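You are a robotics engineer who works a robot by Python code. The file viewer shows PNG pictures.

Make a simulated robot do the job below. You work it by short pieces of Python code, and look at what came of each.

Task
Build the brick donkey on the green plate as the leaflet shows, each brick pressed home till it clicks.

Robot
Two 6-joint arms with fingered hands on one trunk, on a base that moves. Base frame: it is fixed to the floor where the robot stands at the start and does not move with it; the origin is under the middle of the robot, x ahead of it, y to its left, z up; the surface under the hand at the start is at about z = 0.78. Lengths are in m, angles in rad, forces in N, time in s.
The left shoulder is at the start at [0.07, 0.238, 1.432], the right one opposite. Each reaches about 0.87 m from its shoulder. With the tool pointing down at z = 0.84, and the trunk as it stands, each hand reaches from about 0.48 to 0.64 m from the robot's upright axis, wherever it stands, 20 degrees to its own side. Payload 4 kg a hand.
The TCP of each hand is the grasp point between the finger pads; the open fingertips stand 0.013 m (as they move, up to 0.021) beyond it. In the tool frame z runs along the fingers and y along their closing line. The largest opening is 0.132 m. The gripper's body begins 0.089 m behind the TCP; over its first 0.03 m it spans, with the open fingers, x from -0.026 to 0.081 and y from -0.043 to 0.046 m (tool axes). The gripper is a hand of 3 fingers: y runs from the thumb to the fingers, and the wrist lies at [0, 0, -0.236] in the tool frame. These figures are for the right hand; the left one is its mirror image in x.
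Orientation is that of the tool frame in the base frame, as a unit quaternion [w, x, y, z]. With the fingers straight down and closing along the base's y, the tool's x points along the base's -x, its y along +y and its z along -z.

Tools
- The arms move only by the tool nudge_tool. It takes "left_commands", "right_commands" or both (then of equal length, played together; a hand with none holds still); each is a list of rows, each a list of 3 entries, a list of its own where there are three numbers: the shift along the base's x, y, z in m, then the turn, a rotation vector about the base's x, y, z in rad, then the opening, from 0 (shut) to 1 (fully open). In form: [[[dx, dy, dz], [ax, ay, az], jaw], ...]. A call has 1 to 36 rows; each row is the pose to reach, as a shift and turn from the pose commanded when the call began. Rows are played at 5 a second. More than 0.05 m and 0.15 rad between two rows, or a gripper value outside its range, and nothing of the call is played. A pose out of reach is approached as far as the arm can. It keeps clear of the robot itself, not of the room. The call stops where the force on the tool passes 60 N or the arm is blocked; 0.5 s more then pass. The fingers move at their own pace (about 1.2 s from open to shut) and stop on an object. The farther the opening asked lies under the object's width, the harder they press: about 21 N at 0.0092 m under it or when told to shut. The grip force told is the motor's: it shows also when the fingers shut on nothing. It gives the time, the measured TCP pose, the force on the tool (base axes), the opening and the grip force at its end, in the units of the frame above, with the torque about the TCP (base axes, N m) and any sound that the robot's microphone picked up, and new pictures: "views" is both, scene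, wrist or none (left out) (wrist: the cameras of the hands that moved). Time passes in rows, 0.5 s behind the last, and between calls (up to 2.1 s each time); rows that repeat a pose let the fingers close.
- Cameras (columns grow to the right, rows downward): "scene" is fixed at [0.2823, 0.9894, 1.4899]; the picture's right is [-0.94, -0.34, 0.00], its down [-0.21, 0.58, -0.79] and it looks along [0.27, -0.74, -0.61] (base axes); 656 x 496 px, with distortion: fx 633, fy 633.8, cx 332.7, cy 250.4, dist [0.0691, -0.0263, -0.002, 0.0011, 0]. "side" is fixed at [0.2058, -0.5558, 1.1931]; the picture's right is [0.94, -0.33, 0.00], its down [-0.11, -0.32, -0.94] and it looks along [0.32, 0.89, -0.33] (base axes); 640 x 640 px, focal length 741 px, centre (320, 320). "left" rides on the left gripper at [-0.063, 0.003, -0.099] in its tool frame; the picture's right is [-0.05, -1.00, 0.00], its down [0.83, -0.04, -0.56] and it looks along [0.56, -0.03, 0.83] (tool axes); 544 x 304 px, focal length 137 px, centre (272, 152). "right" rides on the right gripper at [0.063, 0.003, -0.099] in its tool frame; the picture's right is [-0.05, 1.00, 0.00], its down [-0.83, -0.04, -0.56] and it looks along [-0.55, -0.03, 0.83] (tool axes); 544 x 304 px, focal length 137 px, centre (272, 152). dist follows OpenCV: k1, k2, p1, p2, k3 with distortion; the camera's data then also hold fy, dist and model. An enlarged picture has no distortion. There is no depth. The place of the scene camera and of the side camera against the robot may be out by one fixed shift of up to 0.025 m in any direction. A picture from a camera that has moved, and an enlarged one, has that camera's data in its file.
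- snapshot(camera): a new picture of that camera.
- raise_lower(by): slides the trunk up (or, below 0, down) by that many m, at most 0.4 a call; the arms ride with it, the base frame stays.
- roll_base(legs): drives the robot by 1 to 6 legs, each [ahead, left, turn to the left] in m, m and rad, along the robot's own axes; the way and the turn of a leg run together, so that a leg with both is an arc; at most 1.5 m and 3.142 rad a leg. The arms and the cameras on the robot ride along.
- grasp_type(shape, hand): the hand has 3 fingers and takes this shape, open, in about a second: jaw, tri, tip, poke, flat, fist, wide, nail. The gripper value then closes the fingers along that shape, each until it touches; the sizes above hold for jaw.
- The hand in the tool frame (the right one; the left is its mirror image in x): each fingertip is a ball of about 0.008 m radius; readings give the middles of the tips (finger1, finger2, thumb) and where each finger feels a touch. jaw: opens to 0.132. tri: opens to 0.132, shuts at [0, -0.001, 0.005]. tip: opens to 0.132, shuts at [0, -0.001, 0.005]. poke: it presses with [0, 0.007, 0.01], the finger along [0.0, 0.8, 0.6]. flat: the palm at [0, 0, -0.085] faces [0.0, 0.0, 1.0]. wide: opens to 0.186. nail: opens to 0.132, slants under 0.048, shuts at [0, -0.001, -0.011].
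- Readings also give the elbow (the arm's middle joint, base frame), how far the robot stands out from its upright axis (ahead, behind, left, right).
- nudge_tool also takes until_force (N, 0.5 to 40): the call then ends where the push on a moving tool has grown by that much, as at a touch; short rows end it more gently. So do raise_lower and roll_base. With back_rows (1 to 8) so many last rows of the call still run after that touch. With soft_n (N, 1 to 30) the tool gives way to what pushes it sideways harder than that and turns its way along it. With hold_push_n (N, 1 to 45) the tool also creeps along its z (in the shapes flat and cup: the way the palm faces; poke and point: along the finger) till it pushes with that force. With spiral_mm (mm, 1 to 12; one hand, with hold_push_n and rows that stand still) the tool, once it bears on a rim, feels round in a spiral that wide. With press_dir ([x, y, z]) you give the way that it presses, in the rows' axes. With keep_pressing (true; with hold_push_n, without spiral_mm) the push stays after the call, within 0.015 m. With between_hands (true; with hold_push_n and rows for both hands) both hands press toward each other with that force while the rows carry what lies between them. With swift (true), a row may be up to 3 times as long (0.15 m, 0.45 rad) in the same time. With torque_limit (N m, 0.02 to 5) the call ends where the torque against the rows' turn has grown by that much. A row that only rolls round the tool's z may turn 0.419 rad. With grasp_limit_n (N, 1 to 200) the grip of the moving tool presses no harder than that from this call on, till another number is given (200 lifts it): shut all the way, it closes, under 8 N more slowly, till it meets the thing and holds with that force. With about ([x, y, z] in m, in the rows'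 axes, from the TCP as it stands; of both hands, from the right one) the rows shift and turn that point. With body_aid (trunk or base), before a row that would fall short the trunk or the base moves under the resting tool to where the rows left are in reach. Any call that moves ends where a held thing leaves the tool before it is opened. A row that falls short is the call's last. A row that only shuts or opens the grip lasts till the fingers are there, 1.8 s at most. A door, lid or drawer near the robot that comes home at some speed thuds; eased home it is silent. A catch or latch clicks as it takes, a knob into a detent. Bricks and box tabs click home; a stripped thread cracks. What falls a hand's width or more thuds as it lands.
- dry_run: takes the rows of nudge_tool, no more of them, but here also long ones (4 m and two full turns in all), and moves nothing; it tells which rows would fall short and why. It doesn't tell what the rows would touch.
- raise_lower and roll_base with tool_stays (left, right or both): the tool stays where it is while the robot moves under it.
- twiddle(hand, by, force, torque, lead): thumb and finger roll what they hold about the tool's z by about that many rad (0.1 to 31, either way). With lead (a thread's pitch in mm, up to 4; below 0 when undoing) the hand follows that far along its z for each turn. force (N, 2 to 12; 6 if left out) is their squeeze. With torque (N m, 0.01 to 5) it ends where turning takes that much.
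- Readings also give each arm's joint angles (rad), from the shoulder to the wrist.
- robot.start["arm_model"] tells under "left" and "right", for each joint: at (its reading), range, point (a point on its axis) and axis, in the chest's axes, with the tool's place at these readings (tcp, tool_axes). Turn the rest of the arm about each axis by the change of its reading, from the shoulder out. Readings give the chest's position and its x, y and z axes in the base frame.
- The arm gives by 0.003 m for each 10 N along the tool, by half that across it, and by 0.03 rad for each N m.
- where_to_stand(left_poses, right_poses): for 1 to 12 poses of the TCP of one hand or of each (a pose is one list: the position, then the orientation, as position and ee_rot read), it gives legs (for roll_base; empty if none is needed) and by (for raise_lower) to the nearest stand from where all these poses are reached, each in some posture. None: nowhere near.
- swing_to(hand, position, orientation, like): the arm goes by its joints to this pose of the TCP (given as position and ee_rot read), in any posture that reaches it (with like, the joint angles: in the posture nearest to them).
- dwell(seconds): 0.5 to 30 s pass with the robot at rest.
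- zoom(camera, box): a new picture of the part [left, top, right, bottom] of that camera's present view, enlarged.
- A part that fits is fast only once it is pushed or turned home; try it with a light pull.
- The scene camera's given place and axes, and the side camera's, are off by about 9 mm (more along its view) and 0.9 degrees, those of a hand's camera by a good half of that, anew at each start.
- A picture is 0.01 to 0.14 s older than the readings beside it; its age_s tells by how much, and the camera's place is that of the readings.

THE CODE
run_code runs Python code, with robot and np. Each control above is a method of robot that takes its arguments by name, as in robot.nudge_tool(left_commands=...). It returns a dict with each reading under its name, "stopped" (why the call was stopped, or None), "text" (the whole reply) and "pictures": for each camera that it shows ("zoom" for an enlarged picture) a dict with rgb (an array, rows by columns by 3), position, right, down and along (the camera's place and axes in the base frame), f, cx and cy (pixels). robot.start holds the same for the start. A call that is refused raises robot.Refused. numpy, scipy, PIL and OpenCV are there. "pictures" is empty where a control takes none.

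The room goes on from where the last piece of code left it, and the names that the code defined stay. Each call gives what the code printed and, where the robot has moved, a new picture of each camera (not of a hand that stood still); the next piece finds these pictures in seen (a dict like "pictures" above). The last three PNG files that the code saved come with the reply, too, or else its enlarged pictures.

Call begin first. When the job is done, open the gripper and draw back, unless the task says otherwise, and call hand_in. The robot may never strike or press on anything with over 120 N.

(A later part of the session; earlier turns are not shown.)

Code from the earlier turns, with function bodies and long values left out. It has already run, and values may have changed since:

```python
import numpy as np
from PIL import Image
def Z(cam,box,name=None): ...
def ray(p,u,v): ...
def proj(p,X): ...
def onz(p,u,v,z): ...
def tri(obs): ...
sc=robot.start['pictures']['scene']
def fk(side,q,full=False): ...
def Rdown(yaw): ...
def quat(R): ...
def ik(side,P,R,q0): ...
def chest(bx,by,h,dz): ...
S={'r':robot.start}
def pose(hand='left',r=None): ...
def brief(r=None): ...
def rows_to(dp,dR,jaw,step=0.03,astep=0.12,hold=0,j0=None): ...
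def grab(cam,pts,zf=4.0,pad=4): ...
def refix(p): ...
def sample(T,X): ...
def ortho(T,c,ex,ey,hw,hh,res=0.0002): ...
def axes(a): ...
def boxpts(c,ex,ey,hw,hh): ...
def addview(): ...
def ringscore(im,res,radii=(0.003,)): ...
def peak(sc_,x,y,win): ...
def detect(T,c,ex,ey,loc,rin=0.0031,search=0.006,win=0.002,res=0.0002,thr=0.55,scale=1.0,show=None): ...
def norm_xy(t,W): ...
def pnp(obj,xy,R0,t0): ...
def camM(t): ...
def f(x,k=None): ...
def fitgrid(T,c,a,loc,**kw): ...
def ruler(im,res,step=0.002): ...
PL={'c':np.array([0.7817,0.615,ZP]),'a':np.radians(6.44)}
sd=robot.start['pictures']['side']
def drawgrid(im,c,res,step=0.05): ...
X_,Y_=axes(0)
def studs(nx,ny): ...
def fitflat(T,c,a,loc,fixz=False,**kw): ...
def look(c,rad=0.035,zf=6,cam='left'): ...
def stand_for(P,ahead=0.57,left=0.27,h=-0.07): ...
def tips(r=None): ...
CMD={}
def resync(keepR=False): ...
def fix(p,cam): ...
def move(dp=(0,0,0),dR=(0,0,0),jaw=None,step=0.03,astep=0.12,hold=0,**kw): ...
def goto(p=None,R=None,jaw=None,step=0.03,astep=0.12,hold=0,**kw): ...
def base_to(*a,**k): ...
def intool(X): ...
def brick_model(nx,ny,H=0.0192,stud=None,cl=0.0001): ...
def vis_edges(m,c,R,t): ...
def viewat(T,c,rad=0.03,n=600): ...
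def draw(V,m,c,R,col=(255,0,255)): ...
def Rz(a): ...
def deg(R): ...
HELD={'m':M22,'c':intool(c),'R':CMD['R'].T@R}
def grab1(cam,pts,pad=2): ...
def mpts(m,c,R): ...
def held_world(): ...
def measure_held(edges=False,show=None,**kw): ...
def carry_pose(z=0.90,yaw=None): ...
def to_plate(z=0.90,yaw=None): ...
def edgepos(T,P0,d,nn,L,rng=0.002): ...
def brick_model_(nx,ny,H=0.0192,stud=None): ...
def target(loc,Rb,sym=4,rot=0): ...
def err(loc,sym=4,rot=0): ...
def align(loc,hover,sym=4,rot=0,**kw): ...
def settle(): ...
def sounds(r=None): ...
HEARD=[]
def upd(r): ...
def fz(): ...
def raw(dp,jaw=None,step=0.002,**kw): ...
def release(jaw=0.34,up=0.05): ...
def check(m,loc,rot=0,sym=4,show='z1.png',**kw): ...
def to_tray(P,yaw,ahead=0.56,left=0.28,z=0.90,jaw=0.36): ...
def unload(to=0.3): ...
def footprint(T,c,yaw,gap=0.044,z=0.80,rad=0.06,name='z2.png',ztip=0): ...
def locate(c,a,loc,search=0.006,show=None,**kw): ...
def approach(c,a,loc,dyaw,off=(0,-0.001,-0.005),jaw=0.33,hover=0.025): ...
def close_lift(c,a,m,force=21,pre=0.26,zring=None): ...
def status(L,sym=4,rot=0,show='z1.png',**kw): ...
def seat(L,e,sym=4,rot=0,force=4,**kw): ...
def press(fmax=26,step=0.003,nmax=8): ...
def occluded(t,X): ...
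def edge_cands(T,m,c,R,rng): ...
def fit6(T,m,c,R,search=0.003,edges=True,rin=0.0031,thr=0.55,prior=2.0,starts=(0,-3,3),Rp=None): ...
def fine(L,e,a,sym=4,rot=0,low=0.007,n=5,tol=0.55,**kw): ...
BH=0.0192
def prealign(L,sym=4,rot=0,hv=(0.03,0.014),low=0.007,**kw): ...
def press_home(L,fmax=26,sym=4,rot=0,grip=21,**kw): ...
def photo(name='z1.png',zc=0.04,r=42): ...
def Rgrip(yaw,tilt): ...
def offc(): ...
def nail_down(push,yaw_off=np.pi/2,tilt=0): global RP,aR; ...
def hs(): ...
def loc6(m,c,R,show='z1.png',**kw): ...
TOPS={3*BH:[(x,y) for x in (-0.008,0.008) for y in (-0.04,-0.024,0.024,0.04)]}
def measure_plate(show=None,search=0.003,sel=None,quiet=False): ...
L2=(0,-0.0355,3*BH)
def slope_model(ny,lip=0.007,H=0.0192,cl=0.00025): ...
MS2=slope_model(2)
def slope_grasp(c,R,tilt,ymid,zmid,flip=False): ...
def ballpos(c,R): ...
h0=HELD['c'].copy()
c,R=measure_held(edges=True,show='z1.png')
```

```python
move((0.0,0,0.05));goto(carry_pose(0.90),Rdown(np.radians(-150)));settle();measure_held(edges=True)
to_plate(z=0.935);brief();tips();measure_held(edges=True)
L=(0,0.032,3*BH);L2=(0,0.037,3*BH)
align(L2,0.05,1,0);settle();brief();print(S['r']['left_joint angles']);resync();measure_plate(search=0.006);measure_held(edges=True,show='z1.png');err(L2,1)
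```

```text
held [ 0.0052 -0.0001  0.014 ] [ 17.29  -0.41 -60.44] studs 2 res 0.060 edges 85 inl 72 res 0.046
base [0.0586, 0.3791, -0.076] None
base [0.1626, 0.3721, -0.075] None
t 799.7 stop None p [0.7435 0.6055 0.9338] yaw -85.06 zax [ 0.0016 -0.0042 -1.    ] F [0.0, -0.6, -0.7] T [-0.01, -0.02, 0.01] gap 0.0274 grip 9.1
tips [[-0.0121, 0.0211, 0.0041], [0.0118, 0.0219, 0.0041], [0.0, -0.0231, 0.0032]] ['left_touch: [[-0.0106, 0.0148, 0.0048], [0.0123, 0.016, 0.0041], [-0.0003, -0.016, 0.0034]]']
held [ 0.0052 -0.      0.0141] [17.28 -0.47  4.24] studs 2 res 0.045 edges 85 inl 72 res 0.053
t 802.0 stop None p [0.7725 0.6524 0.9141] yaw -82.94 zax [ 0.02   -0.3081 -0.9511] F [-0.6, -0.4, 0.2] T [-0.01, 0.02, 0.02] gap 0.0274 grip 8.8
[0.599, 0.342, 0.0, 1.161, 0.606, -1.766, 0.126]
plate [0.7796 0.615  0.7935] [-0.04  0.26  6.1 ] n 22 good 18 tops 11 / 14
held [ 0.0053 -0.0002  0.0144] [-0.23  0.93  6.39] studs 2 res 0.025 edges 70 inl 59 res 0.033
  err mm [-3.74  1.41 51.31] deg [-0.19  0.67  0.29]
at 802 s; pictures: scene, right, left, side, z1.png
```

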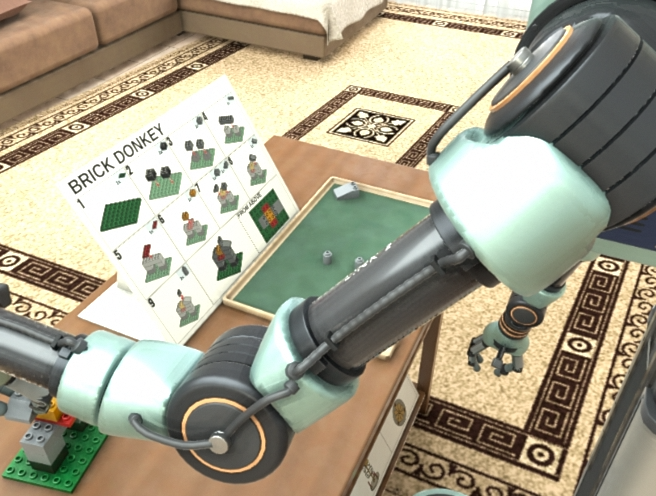

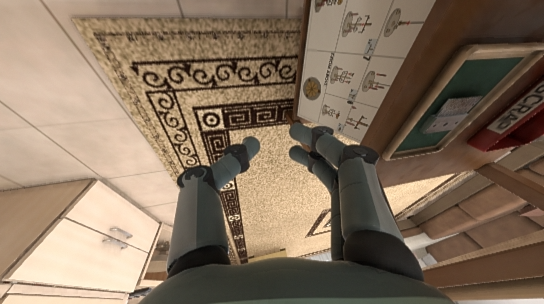

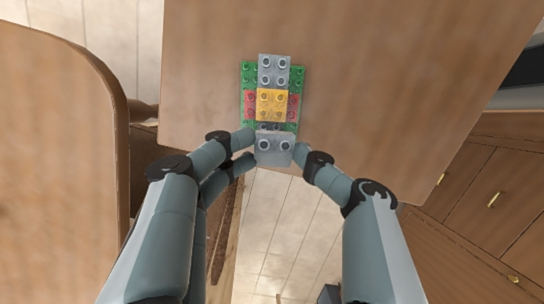

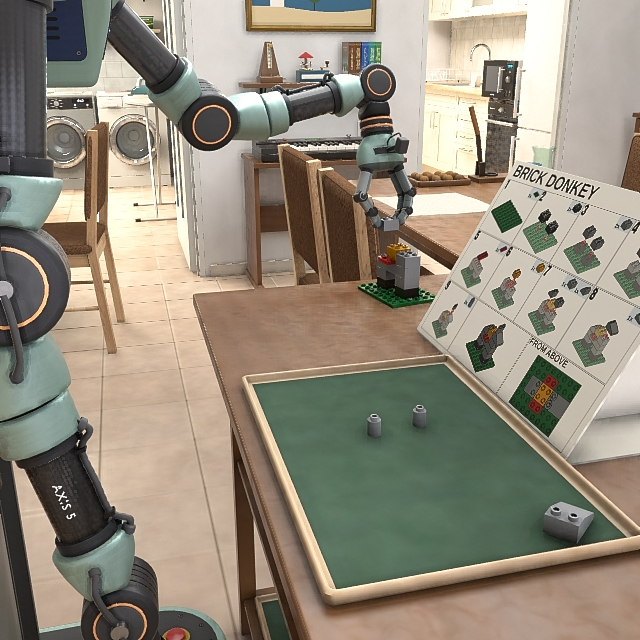

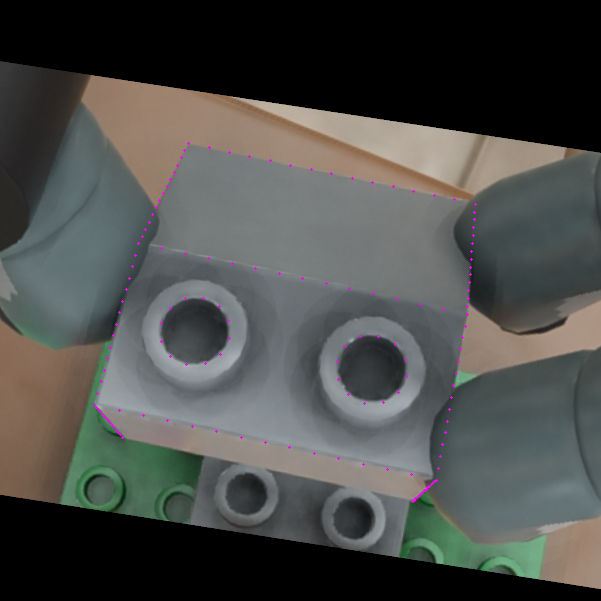

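```python
align(L2,0.02,1,0,step=0.008);settle();e,a=status(L2,1)
e,a=fine(L2,e,a,1,0,low=0.008,n=3,tol=0.8)
L3=(0,0.0325,3*BH);e,a=err(L3,1);e,a=fine(L3,e,a,1,0,low=0.007,n=4,tol=0.6);brief();tips()
u,v=proj(sc,PL['c']+[0,0.03,0.065]);Z('scene',[0,v-50,130,v+48],'z2.png');
```

```text
plate [0.7795 0.6161 0.7945] [-0.08  0.42  5.83] n 15 good 13 tops 9 / 11
held [ 0.0054 -0.0002  0.0145] [-0.02  0.23  6.17] studs 2 res 0.028 edges 70 inl 60 res 0.044
  err mm [-0.42 -1.08 18.91] deg [ 0.06 -0.19  0.33]
plate [0.7803 0.6152 0.7936] [-0.08  0.43  6.08] n 17 good 16 tops 11 / 12
held [ 0.0054 -0.0003  0.0146] [-0.01  0.29  5.91] studs 2 res 0.027 edges 69 inl 62 res 0.046
  err mm [-0.76  0.45  8.94] deg [ 0.08 -0.13 -0.17]
plate [0.7798 0.615  0.7928] [-0.06  0.41  6.06] n 16 good 15 tops 11 / 12
held [ 0.0054 -0.0003  0.0145] [-0.03  0.28  5.93] studs 2 res 0.022 edges 69 inl 61 res 0.048
  err mm [0.27 0.38 8.84] deg [ 0.03 -0.13 -0.13]
  err mm [0.27 4.88 8.84] deg [ 0.03 -0.13 -0.13]
plate [0.78   0.6158 0.7937] [-0.06  0.37  6.04] n 16 good 13 tops 9 / 12
held [ 0.0055 -0.0002  0.0146] [0.04 0.25 5.91] studs 2 res 0.026 edges 68 inl 59 res 0.040
  err mm [-0.26  0.25  6.01] deg [ 0.1  -0.12 -0.13]
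t 807.1 stop None p [0.7781 0.6478 0.8684] yaw -83.46 zax [ 0.0284 -0.3035 -0.9524] F [0.0, -0.1, 0.6] T [-0.01, -0.01, 0.0] gap 0.0274 grip 9.2
tips [[-0.0121, 0.0211, 0.0041], [0.0118, 0.0219, 0.0041], [0.0, -0.0231, 0.0032]] ['left_touch: [[-0.011, 0.0152, 0.0047], [0.0106, 0.0157, 0.0042], [0.0002, -0.0164, 0.0039]]']
at 807 s; pictures: scene, left, side, z1.png, z2.png
```

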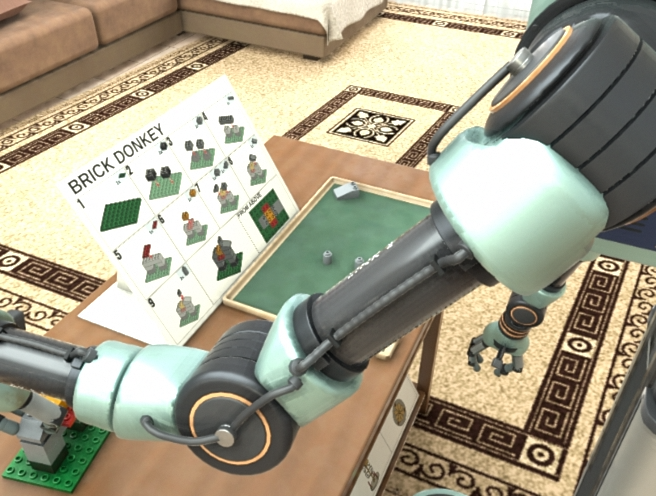

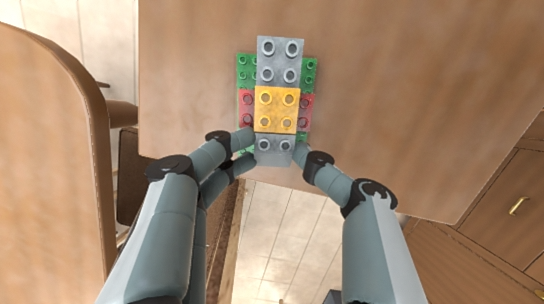

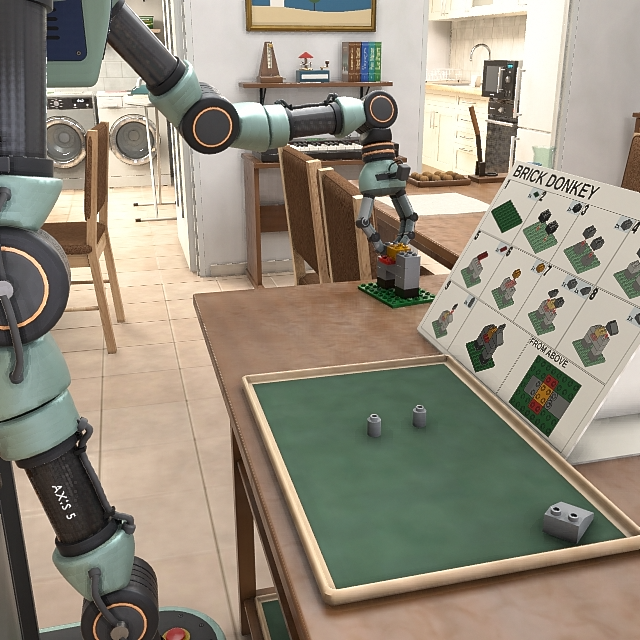

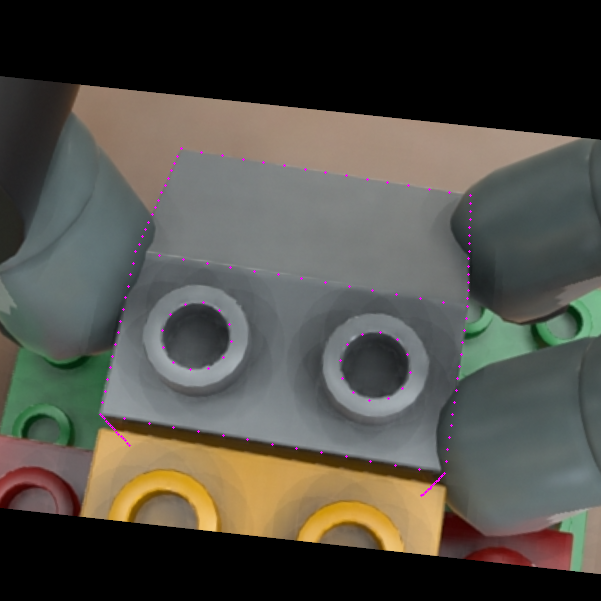

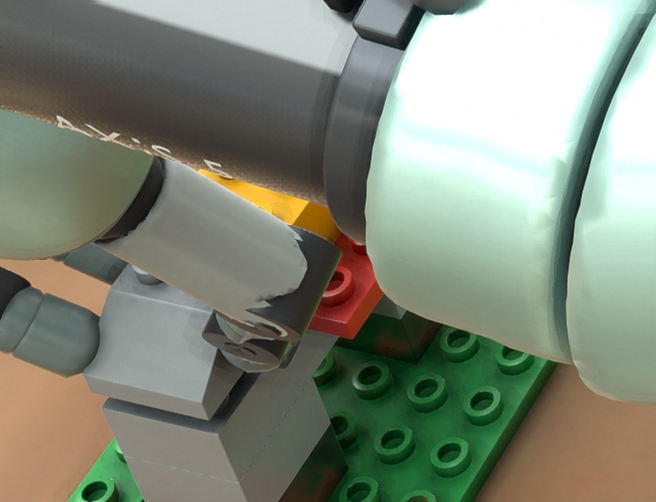

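```python
move(PL['R']@np.array([0.0001,-0.0005,-0.0003]));settle();e,a=status(L,1)
e,a=seat(L,e,1,force=3.5);tips()
Z('scene',[0,v-50,130,v+48],'z2.png');
```

```text
plate [0.7802 0.6151 0.7933] [-0.07  0.37  6.02] n 16 good 13 tops 9 / 12
held [ 0.0055 -0.0002  0.0146] [0.06 0.27 5.9 ] studs 2 res 0.030 edges 69 inl 60 res 0.060
  err mm [-0.24  0.93  6.01] deg [ 0.13 -0.1  -0.12]
t 809.9 stop stopped in row 7 (left hand): the force on the tool changed by as much as was asked; the commanded pose now lies on the row's line, as far along as the tool got p [0.777  0.648  0.8648] yaw -83.46 zax [ 0.0284 -0.3035 -0.9524] F [0.5, 0.6, 1.0] T [-0.02, 0.0, -0.02] gap 0.0274 grip 8.8
plate [0.7796 0.6165 0.7931] [-0.07  0.37  6.07] n 16 good 13 tops 9 / 12
held [ 0.0057 -0.0004  0.0146] [0.42 0.62 5.94] studs 2 res 0.053 edges 64 inl 54 res 0.066
  err mm [-0.25  0.15  2.47] deg [ 0.49  0.25 -0.13]
tips [[-0.0121, 0.0211, 0.0041], [0.0118, 0.0219, 0.0041], [0.0, -0.0231, 0.0032]] ['left_touch: [[-0.0117, 0.0144, 0.0041], [0.0119, 0.014, 0.0042], [0.0005, -0.0168, 0.0041]]']
at 810 s; pictures: scene, left, side, z1.png, z2.png
```

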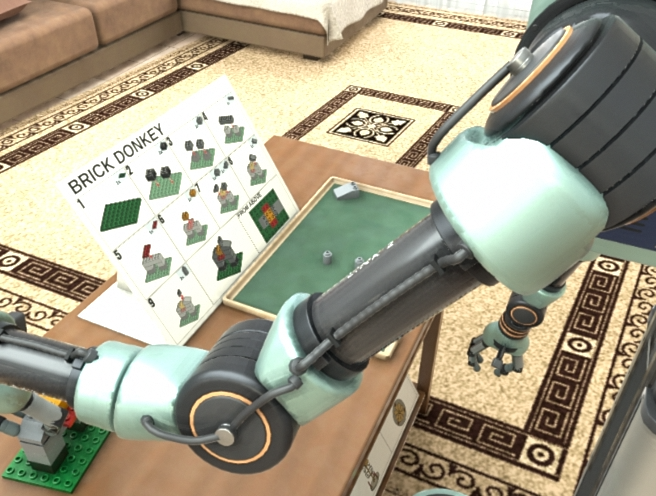

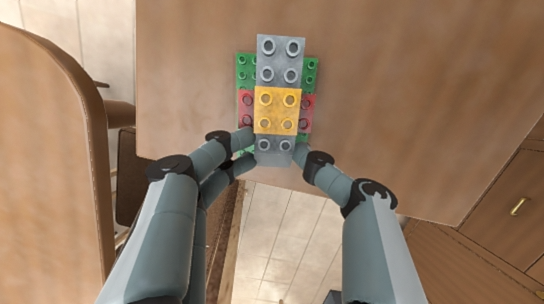

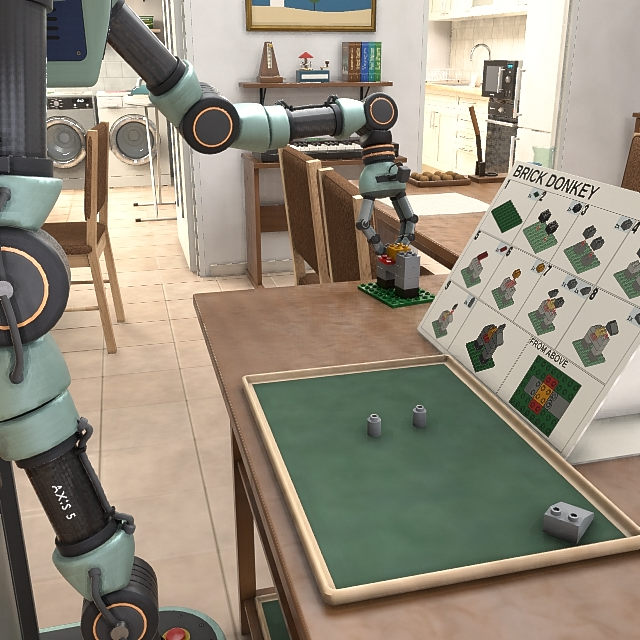

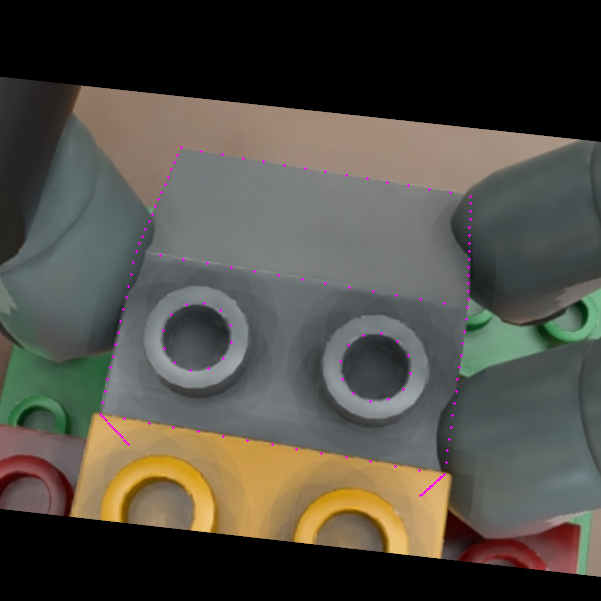

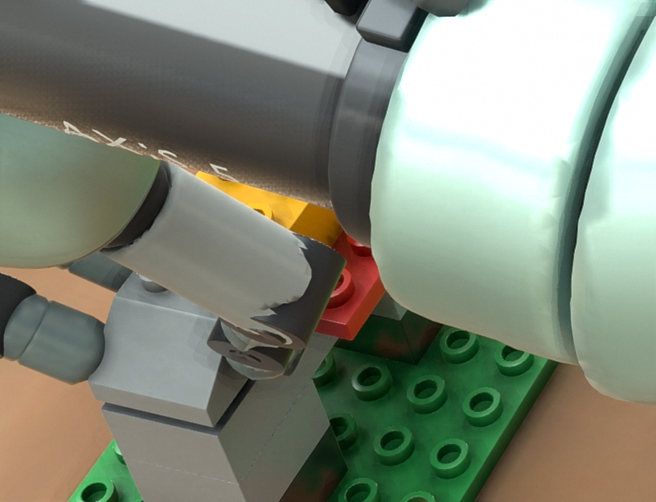

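```python
raw((0,0,-0.003),step=0.001);print(fz())
raw((0,0,0),jaw=0.0,grasp_limit_n=17)
for i in range(7):
    ok=press(20,step=0.002,nmax=1);F=S['r']['left_mean force'];tips();e,a=status(L,1)
    if ok or np.abs(a).max()>3 or F[2]>18: break
Z('scene',[0,v-50,130,v+48],'z2.png');
```

```text
[-0.57  0.27  4.65]
  press F [-1.1   0.22  7.69] z 0.8642
tips [[-0.0121, 0.0211, 0.0041], [0.0118, 0.0219, 0.0041], [-0.0001, -0.0217, 0.0044]] ['left_touch: [[-0.0132, 0.0154, 0.0052], [0.012, 0.0145, 0.0034], [-0.0005, -0.0157, 0.004]]']
plate [0.7798 0.615  0.794 ] [0.01 0.52 6.06] n 16 good 14 tops 10 / 12
held [ 0.0052 -0.0004  0.0133] [-0.5   0.7   6.06] studs 2 res 0.259 edges 74 inl 52 res 0.053
  err mm [-0.12 -0.14  2.61] deg [-0.51  0.18 -0.  ]
  press F [-2.15  0.8   9.06] z 0.8634
tips [[-0.0121, 0.0211, 0.0041], [0.0118, 0.0219, 0.0041], [-0.0001, -0.0217, 0.0044]] ['left_touch: [[-0.0117, 0.0151, 0.005], [0.0124, 0.0145, 0.0043], [0.0007, -0.0156, 0.0044]]']
plate [0.7797 0.6142 0.7938] [-0.04  0.51  6.04] n 16 good 14 tops 10 / 12
held [ 0.0055 -0.0005  0.0134] [1.27 0.99 5.85] studs 2 res 0.029 edges 64 inl 43 res 0.063
  err mm [-0.2   0.06  1.63] deg [ 1.31  0.48 -0.2 ]
  press F [-1.55  1.19  8.65] z 0.8611
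tips [[-0.0121, 0.0211, 0.0041], [0.0118, 0.0219, 0.0041], [-0.0001, -0.0217, 0.0044]] ['left_touch: [[-0.0114, 0.0158, 0.0055], [0.0117, 0.0151, 0.0041], [0.0, -0.0158, 0.0036]]']
plate [0.78   0.6157 0.7934] [-0.02  0.52  6.02] n 16 good 13 tops 9 / 12
held [ 0.0053 -0.0005  0.0131] [1.16 0.92 5.79] studs 2 res 0.078 edges 50 inl 45 res 0.035
  err mm [-0.18 -0.06  0.08] deg [ 1.18  0.4  -0.23]
>>> 816.2 heard: click
  press F [-2.55  1.44 12.34] z 0.8605
tips [[-0.0121, 0.0211, 0.0041], [0.0118, 0.0219, 0.0041], [-0.0001, -0.0217, 0.0044]] ['left_touch: [[-0.0125, 0.015, 0.005], [0.0118, 0.0149, 0.0044], [0.0007, -0.0157, 0.004]]']
plate [0.7803 0.6154 0.7935] [0.03 0.59 6.05] n 16 good 13 tops 9 / 12
held [ 0.0053 -0.0006  0.0133] [-1.34  0.89  6.06] studs 2 res 0.276 edges 75 inl 61 res 0.072
  err mm [-0.19  0.03 -0.62] deg [-1.37  0.3   0.01]
at 817 s; pictures: scene, left, side, z1.png, z2.png
```

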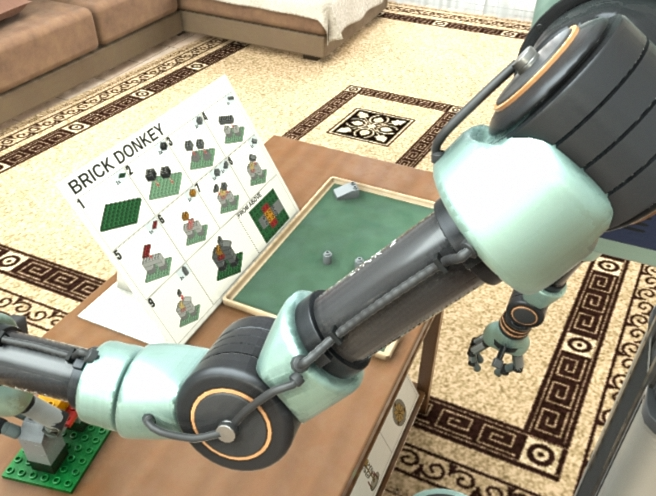

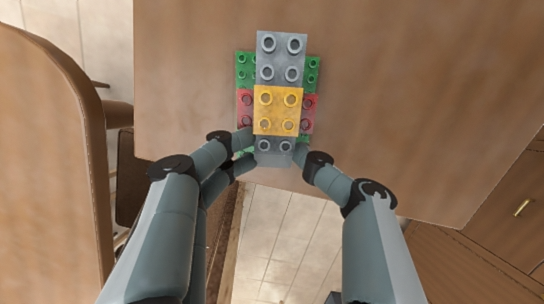

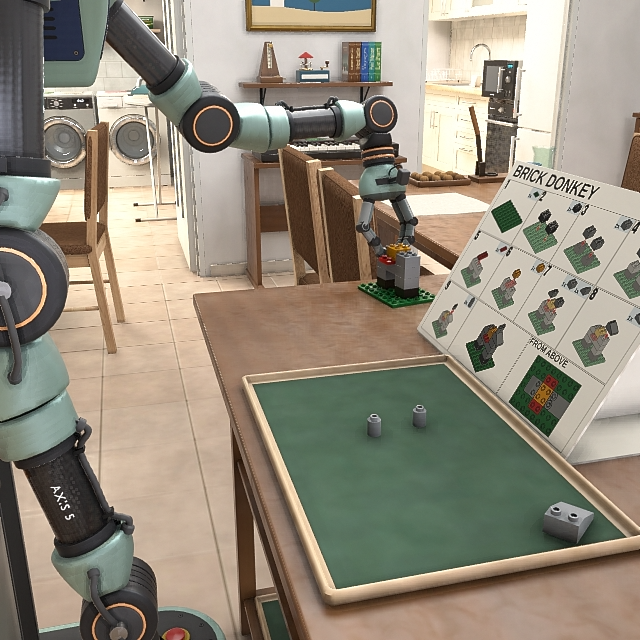

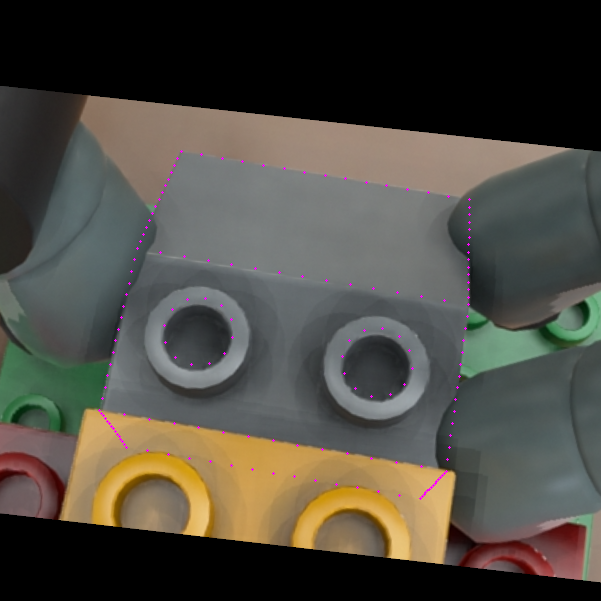

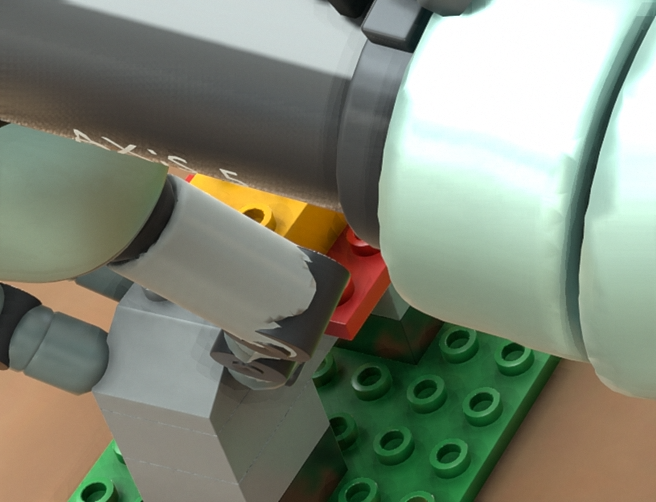

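```python
release(jaw=0.33);TOPS.pop(3*BH);TOPS[4*BH]+=[(-0.008,0.024),(0.008,0.024)]
measure_plate();check(MS2,L,show='z3.png',prior=10)
goto(CMD['p']+[0,0,0.02],Rdown(PL['a']-np.pi/2))
S3=np.array([0.613,-0.094,0.8115]);aS=np.radians(-56)
to_tray(S3+[0.007,0.005,0],aS,0.57,0.2,z=0.935,jaw=0.5)
goto(S3+[0.012,0.008,0.04],Rdown(aS));settle();resync()
footprint(look(S3+[0.012,0.008,0],0.055,4),S3+[0.006,0.004,0],aS+np.pi/2,z=0.81)
```

```text
unloaded [ 0.08 -0.4   0.88]
t 821.6 stop None p [0.778  0.6467 0.8612] yaw -83.63 zax [ 0.028  -0.3036 -0.9524] F [-0.4, -0.1, -0.5] T [-0.04, 0.0, 0.01] gap 0.0428 grip 0.0
plate [0.78   0.6152 0.7939] [-0.06  0.29  6.12] n 25 good 22 tops 12 / 14
placed err [-0.   -0.11  0.31] [-0.27  0.03  0.01] studs 2 res 0.030 edges 73 inl 54 res 0.047
base [0.039, 0.3704, -0.072] None
base [0.0322, -0.2518, -0.08] None
at 836 s; pictures: scene, right, left, side, z3.png, z2.png
```

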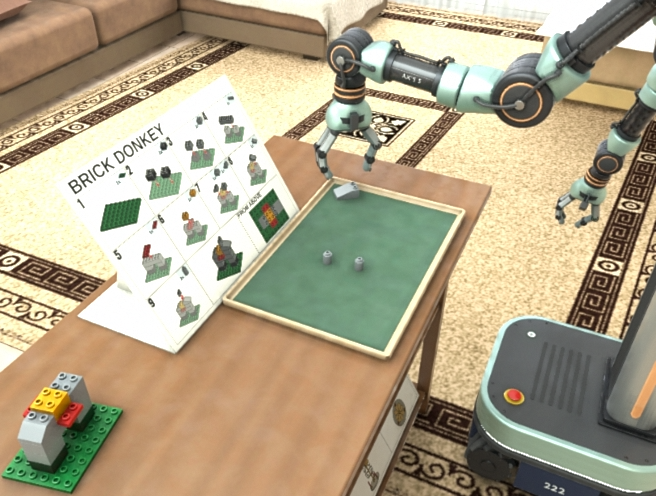

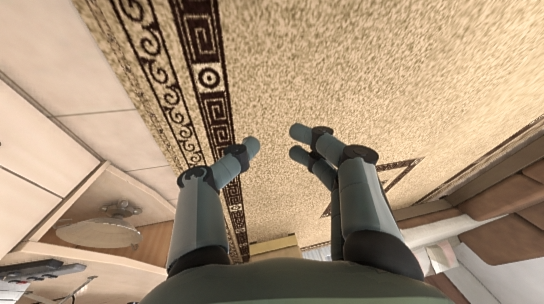

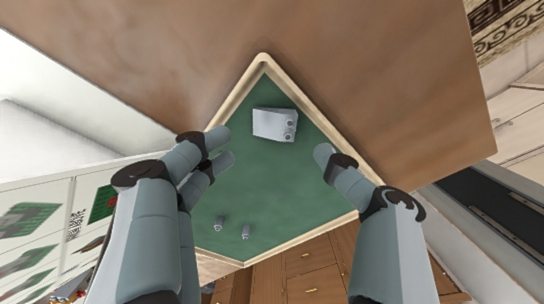

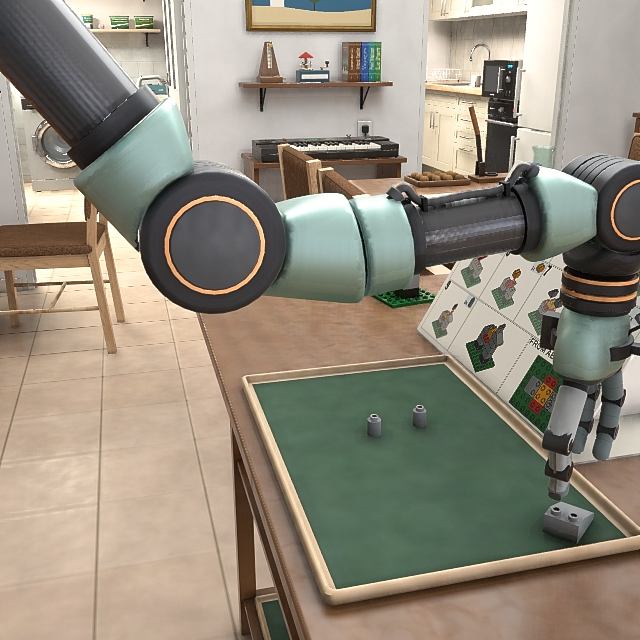

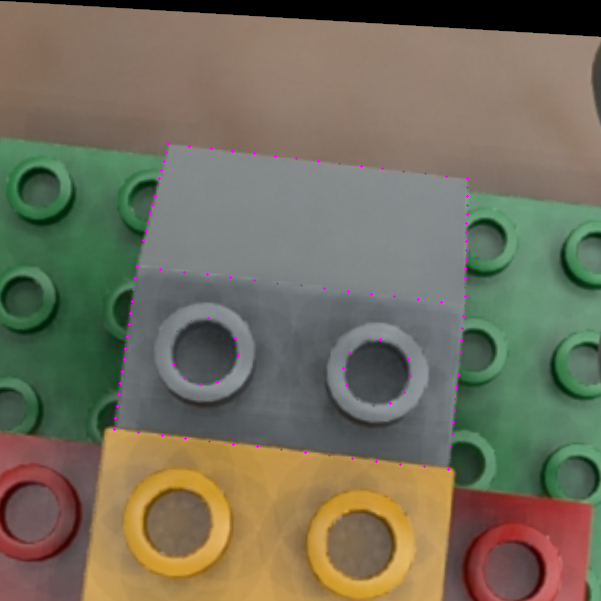

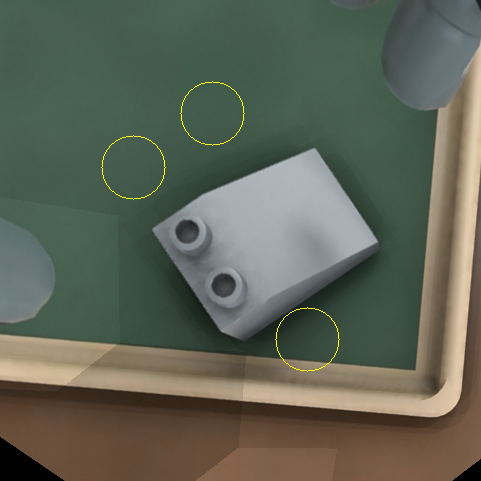

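```python
MS3=slope_model(3)
S3=np.array([0.6104,-0.0946,0.8115]);S3,aS=locate(S3,aS,studs(2,1),0.005)
ex_,ey_=axes(aS);c,R=loc6(MS3,S3-[0,0,0.0233]+0.008*ey_,Rz(aS),prior=20,show='z2.png')
P,Rt=slope_grasp(c,R,0,0.0003,0.0124,flip=True)
goto(P+[0,0,0.04],Rt,jaw=0.30);settle();c,R=loc6(MS3,c,R,search=0.006,prior=20)
P,Rt=slope_grasp(c,R,0,0.0003,0.0124,flip=True);goto(P+[0,0,0.018],Rt,step=0.008);c,R=loc6(MS3,c,R,prior=20)
P,Rt=slope_grasp(c,R,0,0.0003,0.0124,flip=True);r=goto(P,Rt,step=0.002,until_force=2.5);brief();tips();c,R=loc6(MS3,c,R,prior=20);ballpos(c,R)
```

```text
loc [ 0.6111 -0.095   0.8119] -55.8 2 0.000 in tool [-0.0017 -0.0161  0.0396]
loc6 [ 0.6176 -0.0905  0.7887] [  0.12   0.05 -55.87] in tool [-0.0017 -0.0083  0.0629] studs 2 res 0.082 edges 104 inl 103 res 0.016
loc6 [ 0.6175 -0.0896  0.7898] [ -0.1   -0.01 -55.64] in tool [-0.0001  0.0005  0.0525] studs 2 res 0.063 edges 92 inl 87 res 0.053
loc6 [ 0.6168 -0.0896  0.7897] [ -0.05   0.02 -55.82] in tool [0.0008 0.0001 0.0317] studs 2 res 0.061 edges 92 inl 85 res 0.050
t 844.9 stop None p [ 0.6165 -0.0903  0.802 ] yaw 34.33 zax [-0.0026 -0.005  -1.    ] F [0.0, 1.0, 0.1] T [0.01, -0.02, 0.0] gap 0.0401 grip 0.0
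tips [[-0.0115, 0.0284, 0.0051], [0.0123, 0.027, 0.0047], [-0.0003, -0.0294, 0.0043]] []
loc6 [ 0.617  -0.0895  0.7894] [ -0.    -0.   -56.05] in tool [ 0.0001 -0.0004  0.0138] studs 2 res 0.093 edges 92 inl 87 res 0.059
   tip in part frame [-28.8  11.5  12.2]
   tip in part frame [-27.3 -12.3  12.6]
   tip in part frame [29.   0.5 13. ]
at 845 s; pictures: scene, left, side, z2.png, z1.png
```

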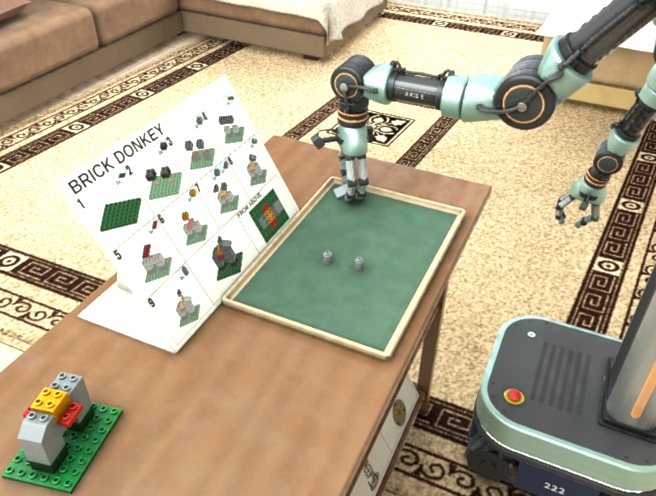

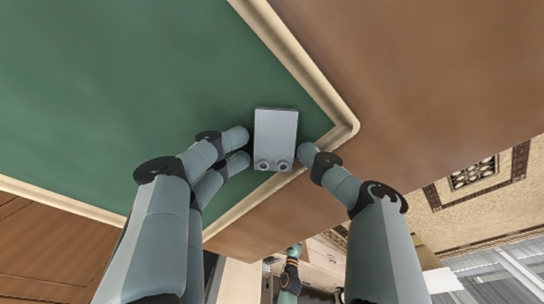

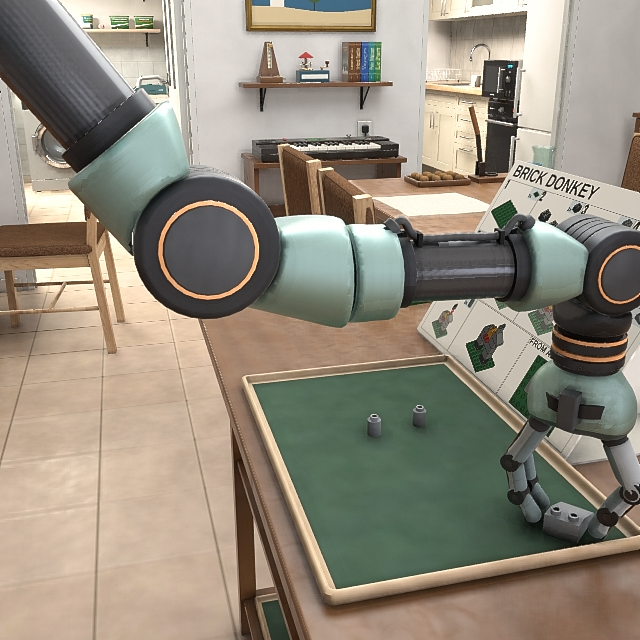

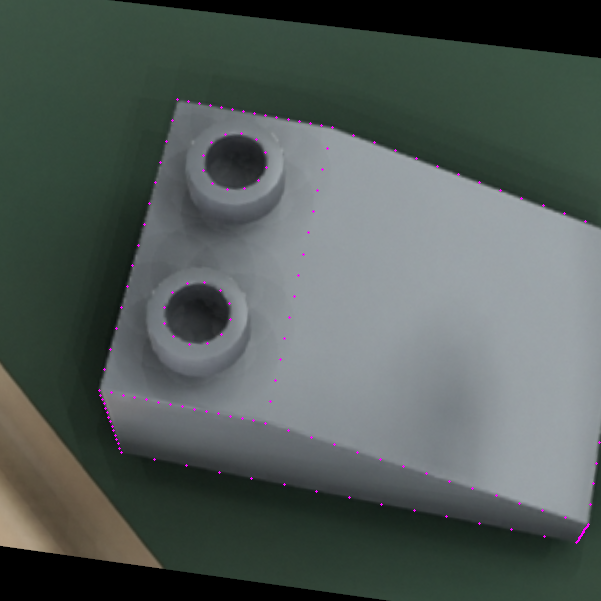

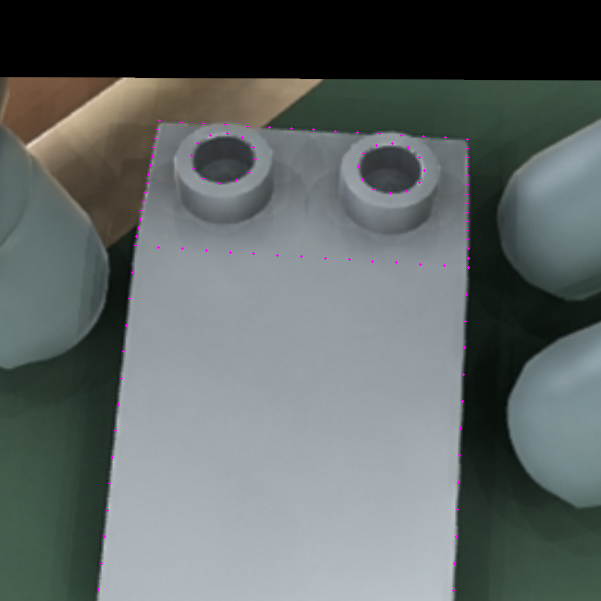

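```python
move(jaw=0.26);move(jaw=0.0,hold=2,grasp_limit_n=12);brief();tips()
HELD.update(m=MS3,c=intool(c),R=CMD['R'].T@R)
move((-0.002,0.003,0.008),step=0.002);settle();tips();c,R=measure_held(edges=True,prior=8);ballpos(c,R)
move((-0.01,0.015,0.03),step=0.008);move((-0.01,0.01,0.03));settle();tips();measure_held(edges=True,prior=8)
goto(carry_pose(0.91),Rdown(np.radians(-60)))
to_plate(z=0.935);brief();tips()
L=(0,-0.032,4*BH);L2=(0,-0.0355,4*BH)
e,a=prealign(L2,1,np.pi,hv=(0.04,0.018),low=0.0075,prior=8)
e,a=err((0,-0.0323,4*BH),1,np.pi);e,a=fine((0,-0.0323,4*BH),e,a,1,np.pi,low=0.007,prior=8)
e,a=err(L,1,np.pi)
if np.hypot(e[0],e[1])<0.9: e,a=seat(L,e,1,np.pi,prior=8);tips()
u,v=proj(sd,PL['c']+[0,-0.02,0.075]);Z('side',[u-53,v-53,u+53,v+53],'z2.png');
```

```text
t 847.7 stop None p [ 0.6159 -0.0911  0.8032] yaw 34.33 zax [-0.0013 -0.0025 -1.    ] F [0.8, -0.2, -0.4] T [-0.02, -0.01, -0.01] gap 0.0269 grip 12.0
tips [[-0.0124, 0.0223, 0.0045], [0.0116, 0.0219, 0.0054], [-0.0001, -0.022, 0.0038]] ['left_touch: [[-0.0124, 0.016, 0.0056], [0.0106, 0.016, 0.0048], [-0.0002, -0.0146, 0.0034]]']
tips [[-0.0124, 0.0223, 0.0045], [0.0116, 0.0219, 0.0054], [-0.0001, -0.022, 0.0038]] ['left_touch: [[-0.0114, 0.0156, 0.0053], [0.0115, 0.0154, 0.0044], [0.0002, -0.0151, 0.0039]]']
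held [-0.0007  0.0004  0.013 ] [ -0.14  -0.3  -54.68] studs 2 res 0.063 edges 91 inl 81 res 0.042
   tip in part frame [-21.6  12.1  12.2]
   tip in part frame [-21.7 -11.9  11.2]
   tip in part frame [22.5 -1.1 12.6]
tips [[-0.0124, 0.0223, 0.0045], [0.0116, 0.0219, 0.0054], [-0.0001, -0.022, 0.0038]] ['left_touch: [[-0.0119, 0.016, 0.0049], [0.0107, 0.016, 0.0044], [-0.0001, -0.0151, 0.0042]]']
held [-0.0006  0.0004  0.0132] [ -0.26  -0.37 -54.65] studs 2 res 0.060 edges 89 inl 79 res 0.046
base [0.051, 0.3714, -0.083] None
base [0.1603, 0.3666, -0.088] None
t 863.6 stop None p [0.7475 0.5954 0.9315] yaw -84.73 zax [-0.0027 -0.003  -1.    ] F [0.5, 0.4, 0.9] T [-0.03, -0.02, 0.0] gap 0.0268 grip 12.4
tips [[-0.0124, 0.0223, 0.0045], [0.0116, 0.0219, 0.0054], [-0.0001, -0.022, 0.0038]] ['left_touch: [[-0.0121, 0.0161, 0.0049], [0.0114, 0.0166, 0.0045], [-0.0005, -0.0149, 0.0031]]']
plate [0.7798 0.6138 0.7943] [-0.01  0.34  6.2 ] n 14 good 13 tops 0 / 0
held [-0.0009  0.0005  0.0132] [   1.31    0.39 -174.32] studs 2 res 0.012 edges 86 inl 81 res 0.049
plate [0.7805 0.6156 0.7944] [0.18 0.2  6.24] n 14 good 13 tops 4 / 4
held [-0.0011  0.0007  0.0129] [   0.21    0.28 -174.09] studs 2 res 0.025 edges 91 inl 69 res 0.057
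  err mm [-0.49 -1.6  18.23] deg [-0.39 -0.49 -0.33]
plate [0.7813 0.6153 0.7948] [0.06 0.08 6.  ] n 15 good 15 tops 4 / 4
held [-0.0009  0.0005  0.013 ] [  -0.3    -0.52 -173.43] studs 2 res 0.007 edges 90 inl 73 res 0.039
  err mm [-0.83  0.02  6.92] deg [0.24 0.45 0.56]
plate [0.7809 0.6157 0.7943] [0.05 0.04 6.03] n 15 good 15 tops 4 / 4
held [-0.0009  0.0004  0.013 ] [  -0.32   -0.59 -173.84] studs 2 res 0.009 edges 90 inl 74 res 0.056
  err mm [ 0.05 -0.36  7.98] deg [0.28 0.55 0.13]
  err mm [ 0.05 -3.56  7.98] deg [0.28 0.55 0.13]
plate [0.7819 0.6152 0.7946] [0.11 0.02 6.01] n 15 good 14 tops 4 / 5
held [-0.0008  0.0005  0.013 ] [  -0.51   -0.54 -173.92] studs 2 res 0.009 edges 90 inl 76 res 0.049
  err mm [-0.92  0.04  6.77] deg [0.4  0.52 0.07]
plate [0.7814 0.6156 0.7946] [0.01 0.02 6.  ] n 17 good 16 tops 4 / 5
held [-0.0008  0.0004  0.013 ] [  -0.57   -0.67 -173.82] studs 2 res 0.009 edges 90 inl 78 res 0.050
  err mm [ 0.07 -0.59  6.95] deg [0.55 0.65 0.17]
plate [0.7814 0.6155 0.7948] [-0.24  0.17  6.03] n 17 good 16 tops 4 / 5
held [-0.0008  0.0004  0.013 ] [  -0.62   -0.11 -173.8 ] studs 2 res 0.007 edges 90 inl 78 res 0.051
  err mm [-0.19 -0.5   6.66] deg [ 0.86 -0.05  0.18]
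  err mm [-0.19 -0.8   6.66] deg [ 0.86 -0.05  0.18]
t 875.3 stop stopped in row 8 (left hand): the force on the tool changed by as much as was asked; the commanded pose now lies on the row's line, as far along as the tool got p [0.7828 0.5831 0.8832] yaw -84.73 zax [-0.0037  0.0196 -0.9998] F [0.0, -0.4, 1.2] T [0.0, -0.03, -0.02] gap 0.0272 grip 11.6
plate [0.7797 0.6142 0.7945] [-0.18  0.17  6.22] n 16 good 14 tops 4 / 5
held [-0.0009  0.0005  0.0129] [  -0.08   -0.1  -173.83] studs 2 res 0.022 edges 81 inl 69 res 0.066
  err mm [-0.07 -0.23  3.12] deg [ 0.26 -0.07 -0.06]
tips [[-0.0124, 0.0223, 0.0045], [0.0116, 0.0219, 0.0054], [-0.0001, -0.022, 0.0038]] ['left_touch: [[-0.0122, 0.016, 0.0043], [0.0106, 0.0157, 0.0049], [-0.0001, -0.0149, 0.0039]]']
at 876 s; pictures: scene, right, left, side, z1.png, z2.png
```

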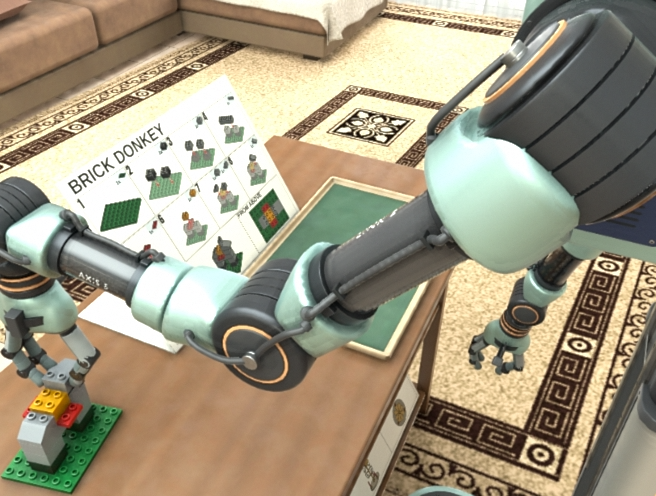

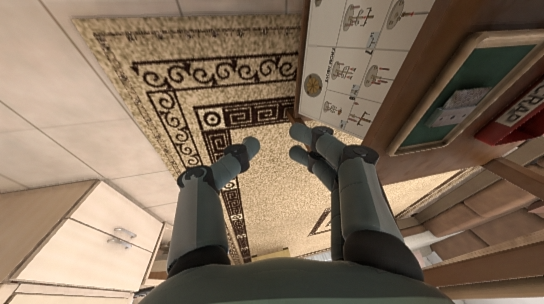

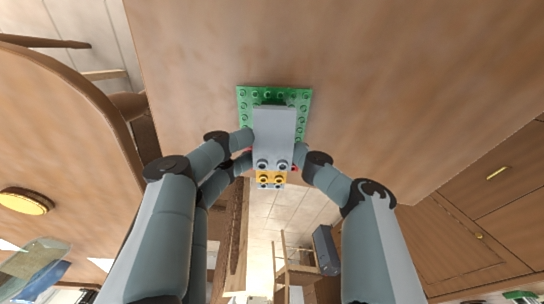

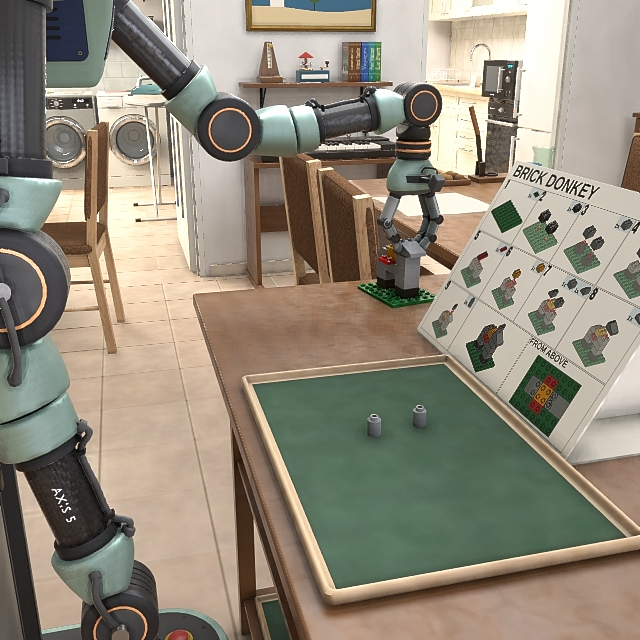

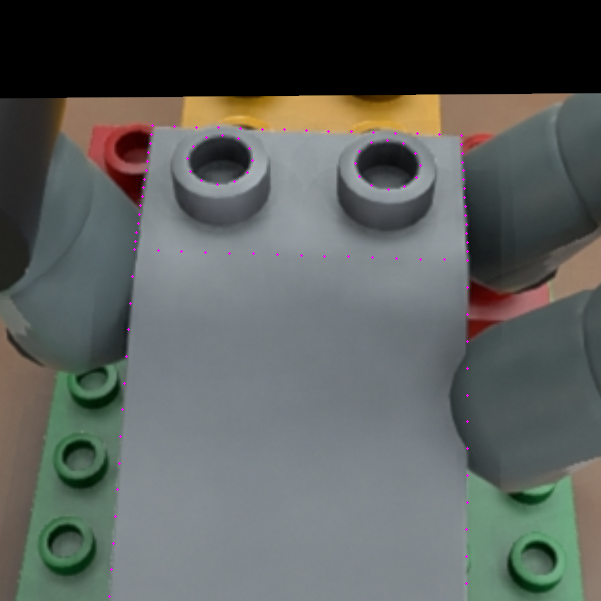

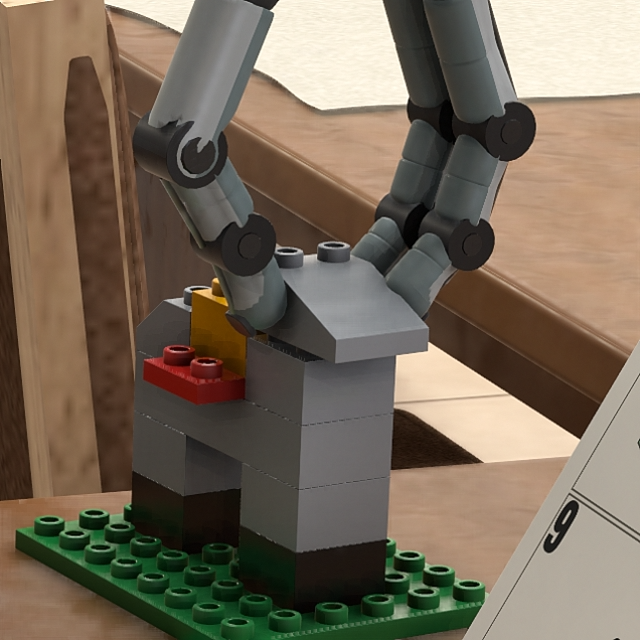

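```python
def press(fmax=26,step=0.003,nmax=8):
    n0=len(HEARD)
    for i in range(nmax):
        raw((-0.15*step,0,-step),step=0.001);F=fz();print('  press F',F,'z',S['r']['left_position'][2])
        if len(HEARD)>n0 or F[2]>fmax: break
    resync(keepR=True);return len(HEARD)>n0
def unload(to=0.3):
    for i in range(6):
        F=fz()
        if F[2]<to+1.0: break
        d=(F[2]-to)*0.00042;raw((0.12*d,0,d))
    print('unloaded',F);resync(keepR=True)
ok=press_home(L,22,1,np.pi,grip=19,prior=8)
Z('side',[u-53,v-53,u+53,v+53],'z2.png')
if ok:
    release(up=0.04);TOPS[4*BH]=[(-0.008,0.024),(0.008,0.024)];TOPS[5*BH]=[(-0.008,-0.024),(0.008,-0.024)]
    measure_plate();check(MS3,L,rot=np.pi,show='z3.png',prior=8)
    E1=np.array([0.5845,0.1375,0.8115])
    to_tray(E1,np.radians(-90),0.56,0.27,z=0.935,jaw=0.3)
    goto(E1+[0,-0.02,0.025],Rdown(np.radians(-90)));settle();resync()
    T=grab1('left',boxpts(E1,X_,Y_,0.02,0.02)+boxpts(E1-[0,0,0.025],X_,Y_,0.02,0.02))
    Image.fromarray(viewat(T,E1-[0,0,0.01],0.02)['rgb']).save('z1.png')
```

```text
[-0.95 -0.15  7.27]
  press F [-1.71  0.51 10.56] z 0.8806
>>> 880.2 heard: click
  press F [ 0.03  0.68 10.29] z 0.8787
clicked True
plate [0.7798 0.6145 0.7939] [-0.1   0.52  6.25] n 16 good 16 tops 5 / 5
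held [-0.0007  0.0004  0.0119] [  -0.51   -0.62 -173.68] studs 2 res 0.016 edges 92 inl 66 res 0.088
  err mm [-0.14 -0.15 -0.07] deg [0.61 0.1  0.07]
unloaded [ 0.1  -0.14  0.65]
t 885.8 stop None p [0.784  0.5831 0.8786] yaw -84.73 zax [-0.0023  0.0183 -0.9998] F [0.8, 0.2, -1.3] T [0.01, -0.02, 0.01] gap 0.0444 grip 0.1
plate [0.7801 0.6142 0.7942] [-0.05  0.26  6.38] n 25 good 23 tops 12 / 12
placed err [-0.02 -0.02 -0.15] [0.07 0.   0.01] studs 2 res 0.035 edges 92 inl 87 res 0.046
base [0.0159, 0.3683, -0.088] None
base [0.0001, -0.0871, -0.093] None
at 897 s; pictures: scene, right, left, side, z2.png, z3.png, z1.png
```

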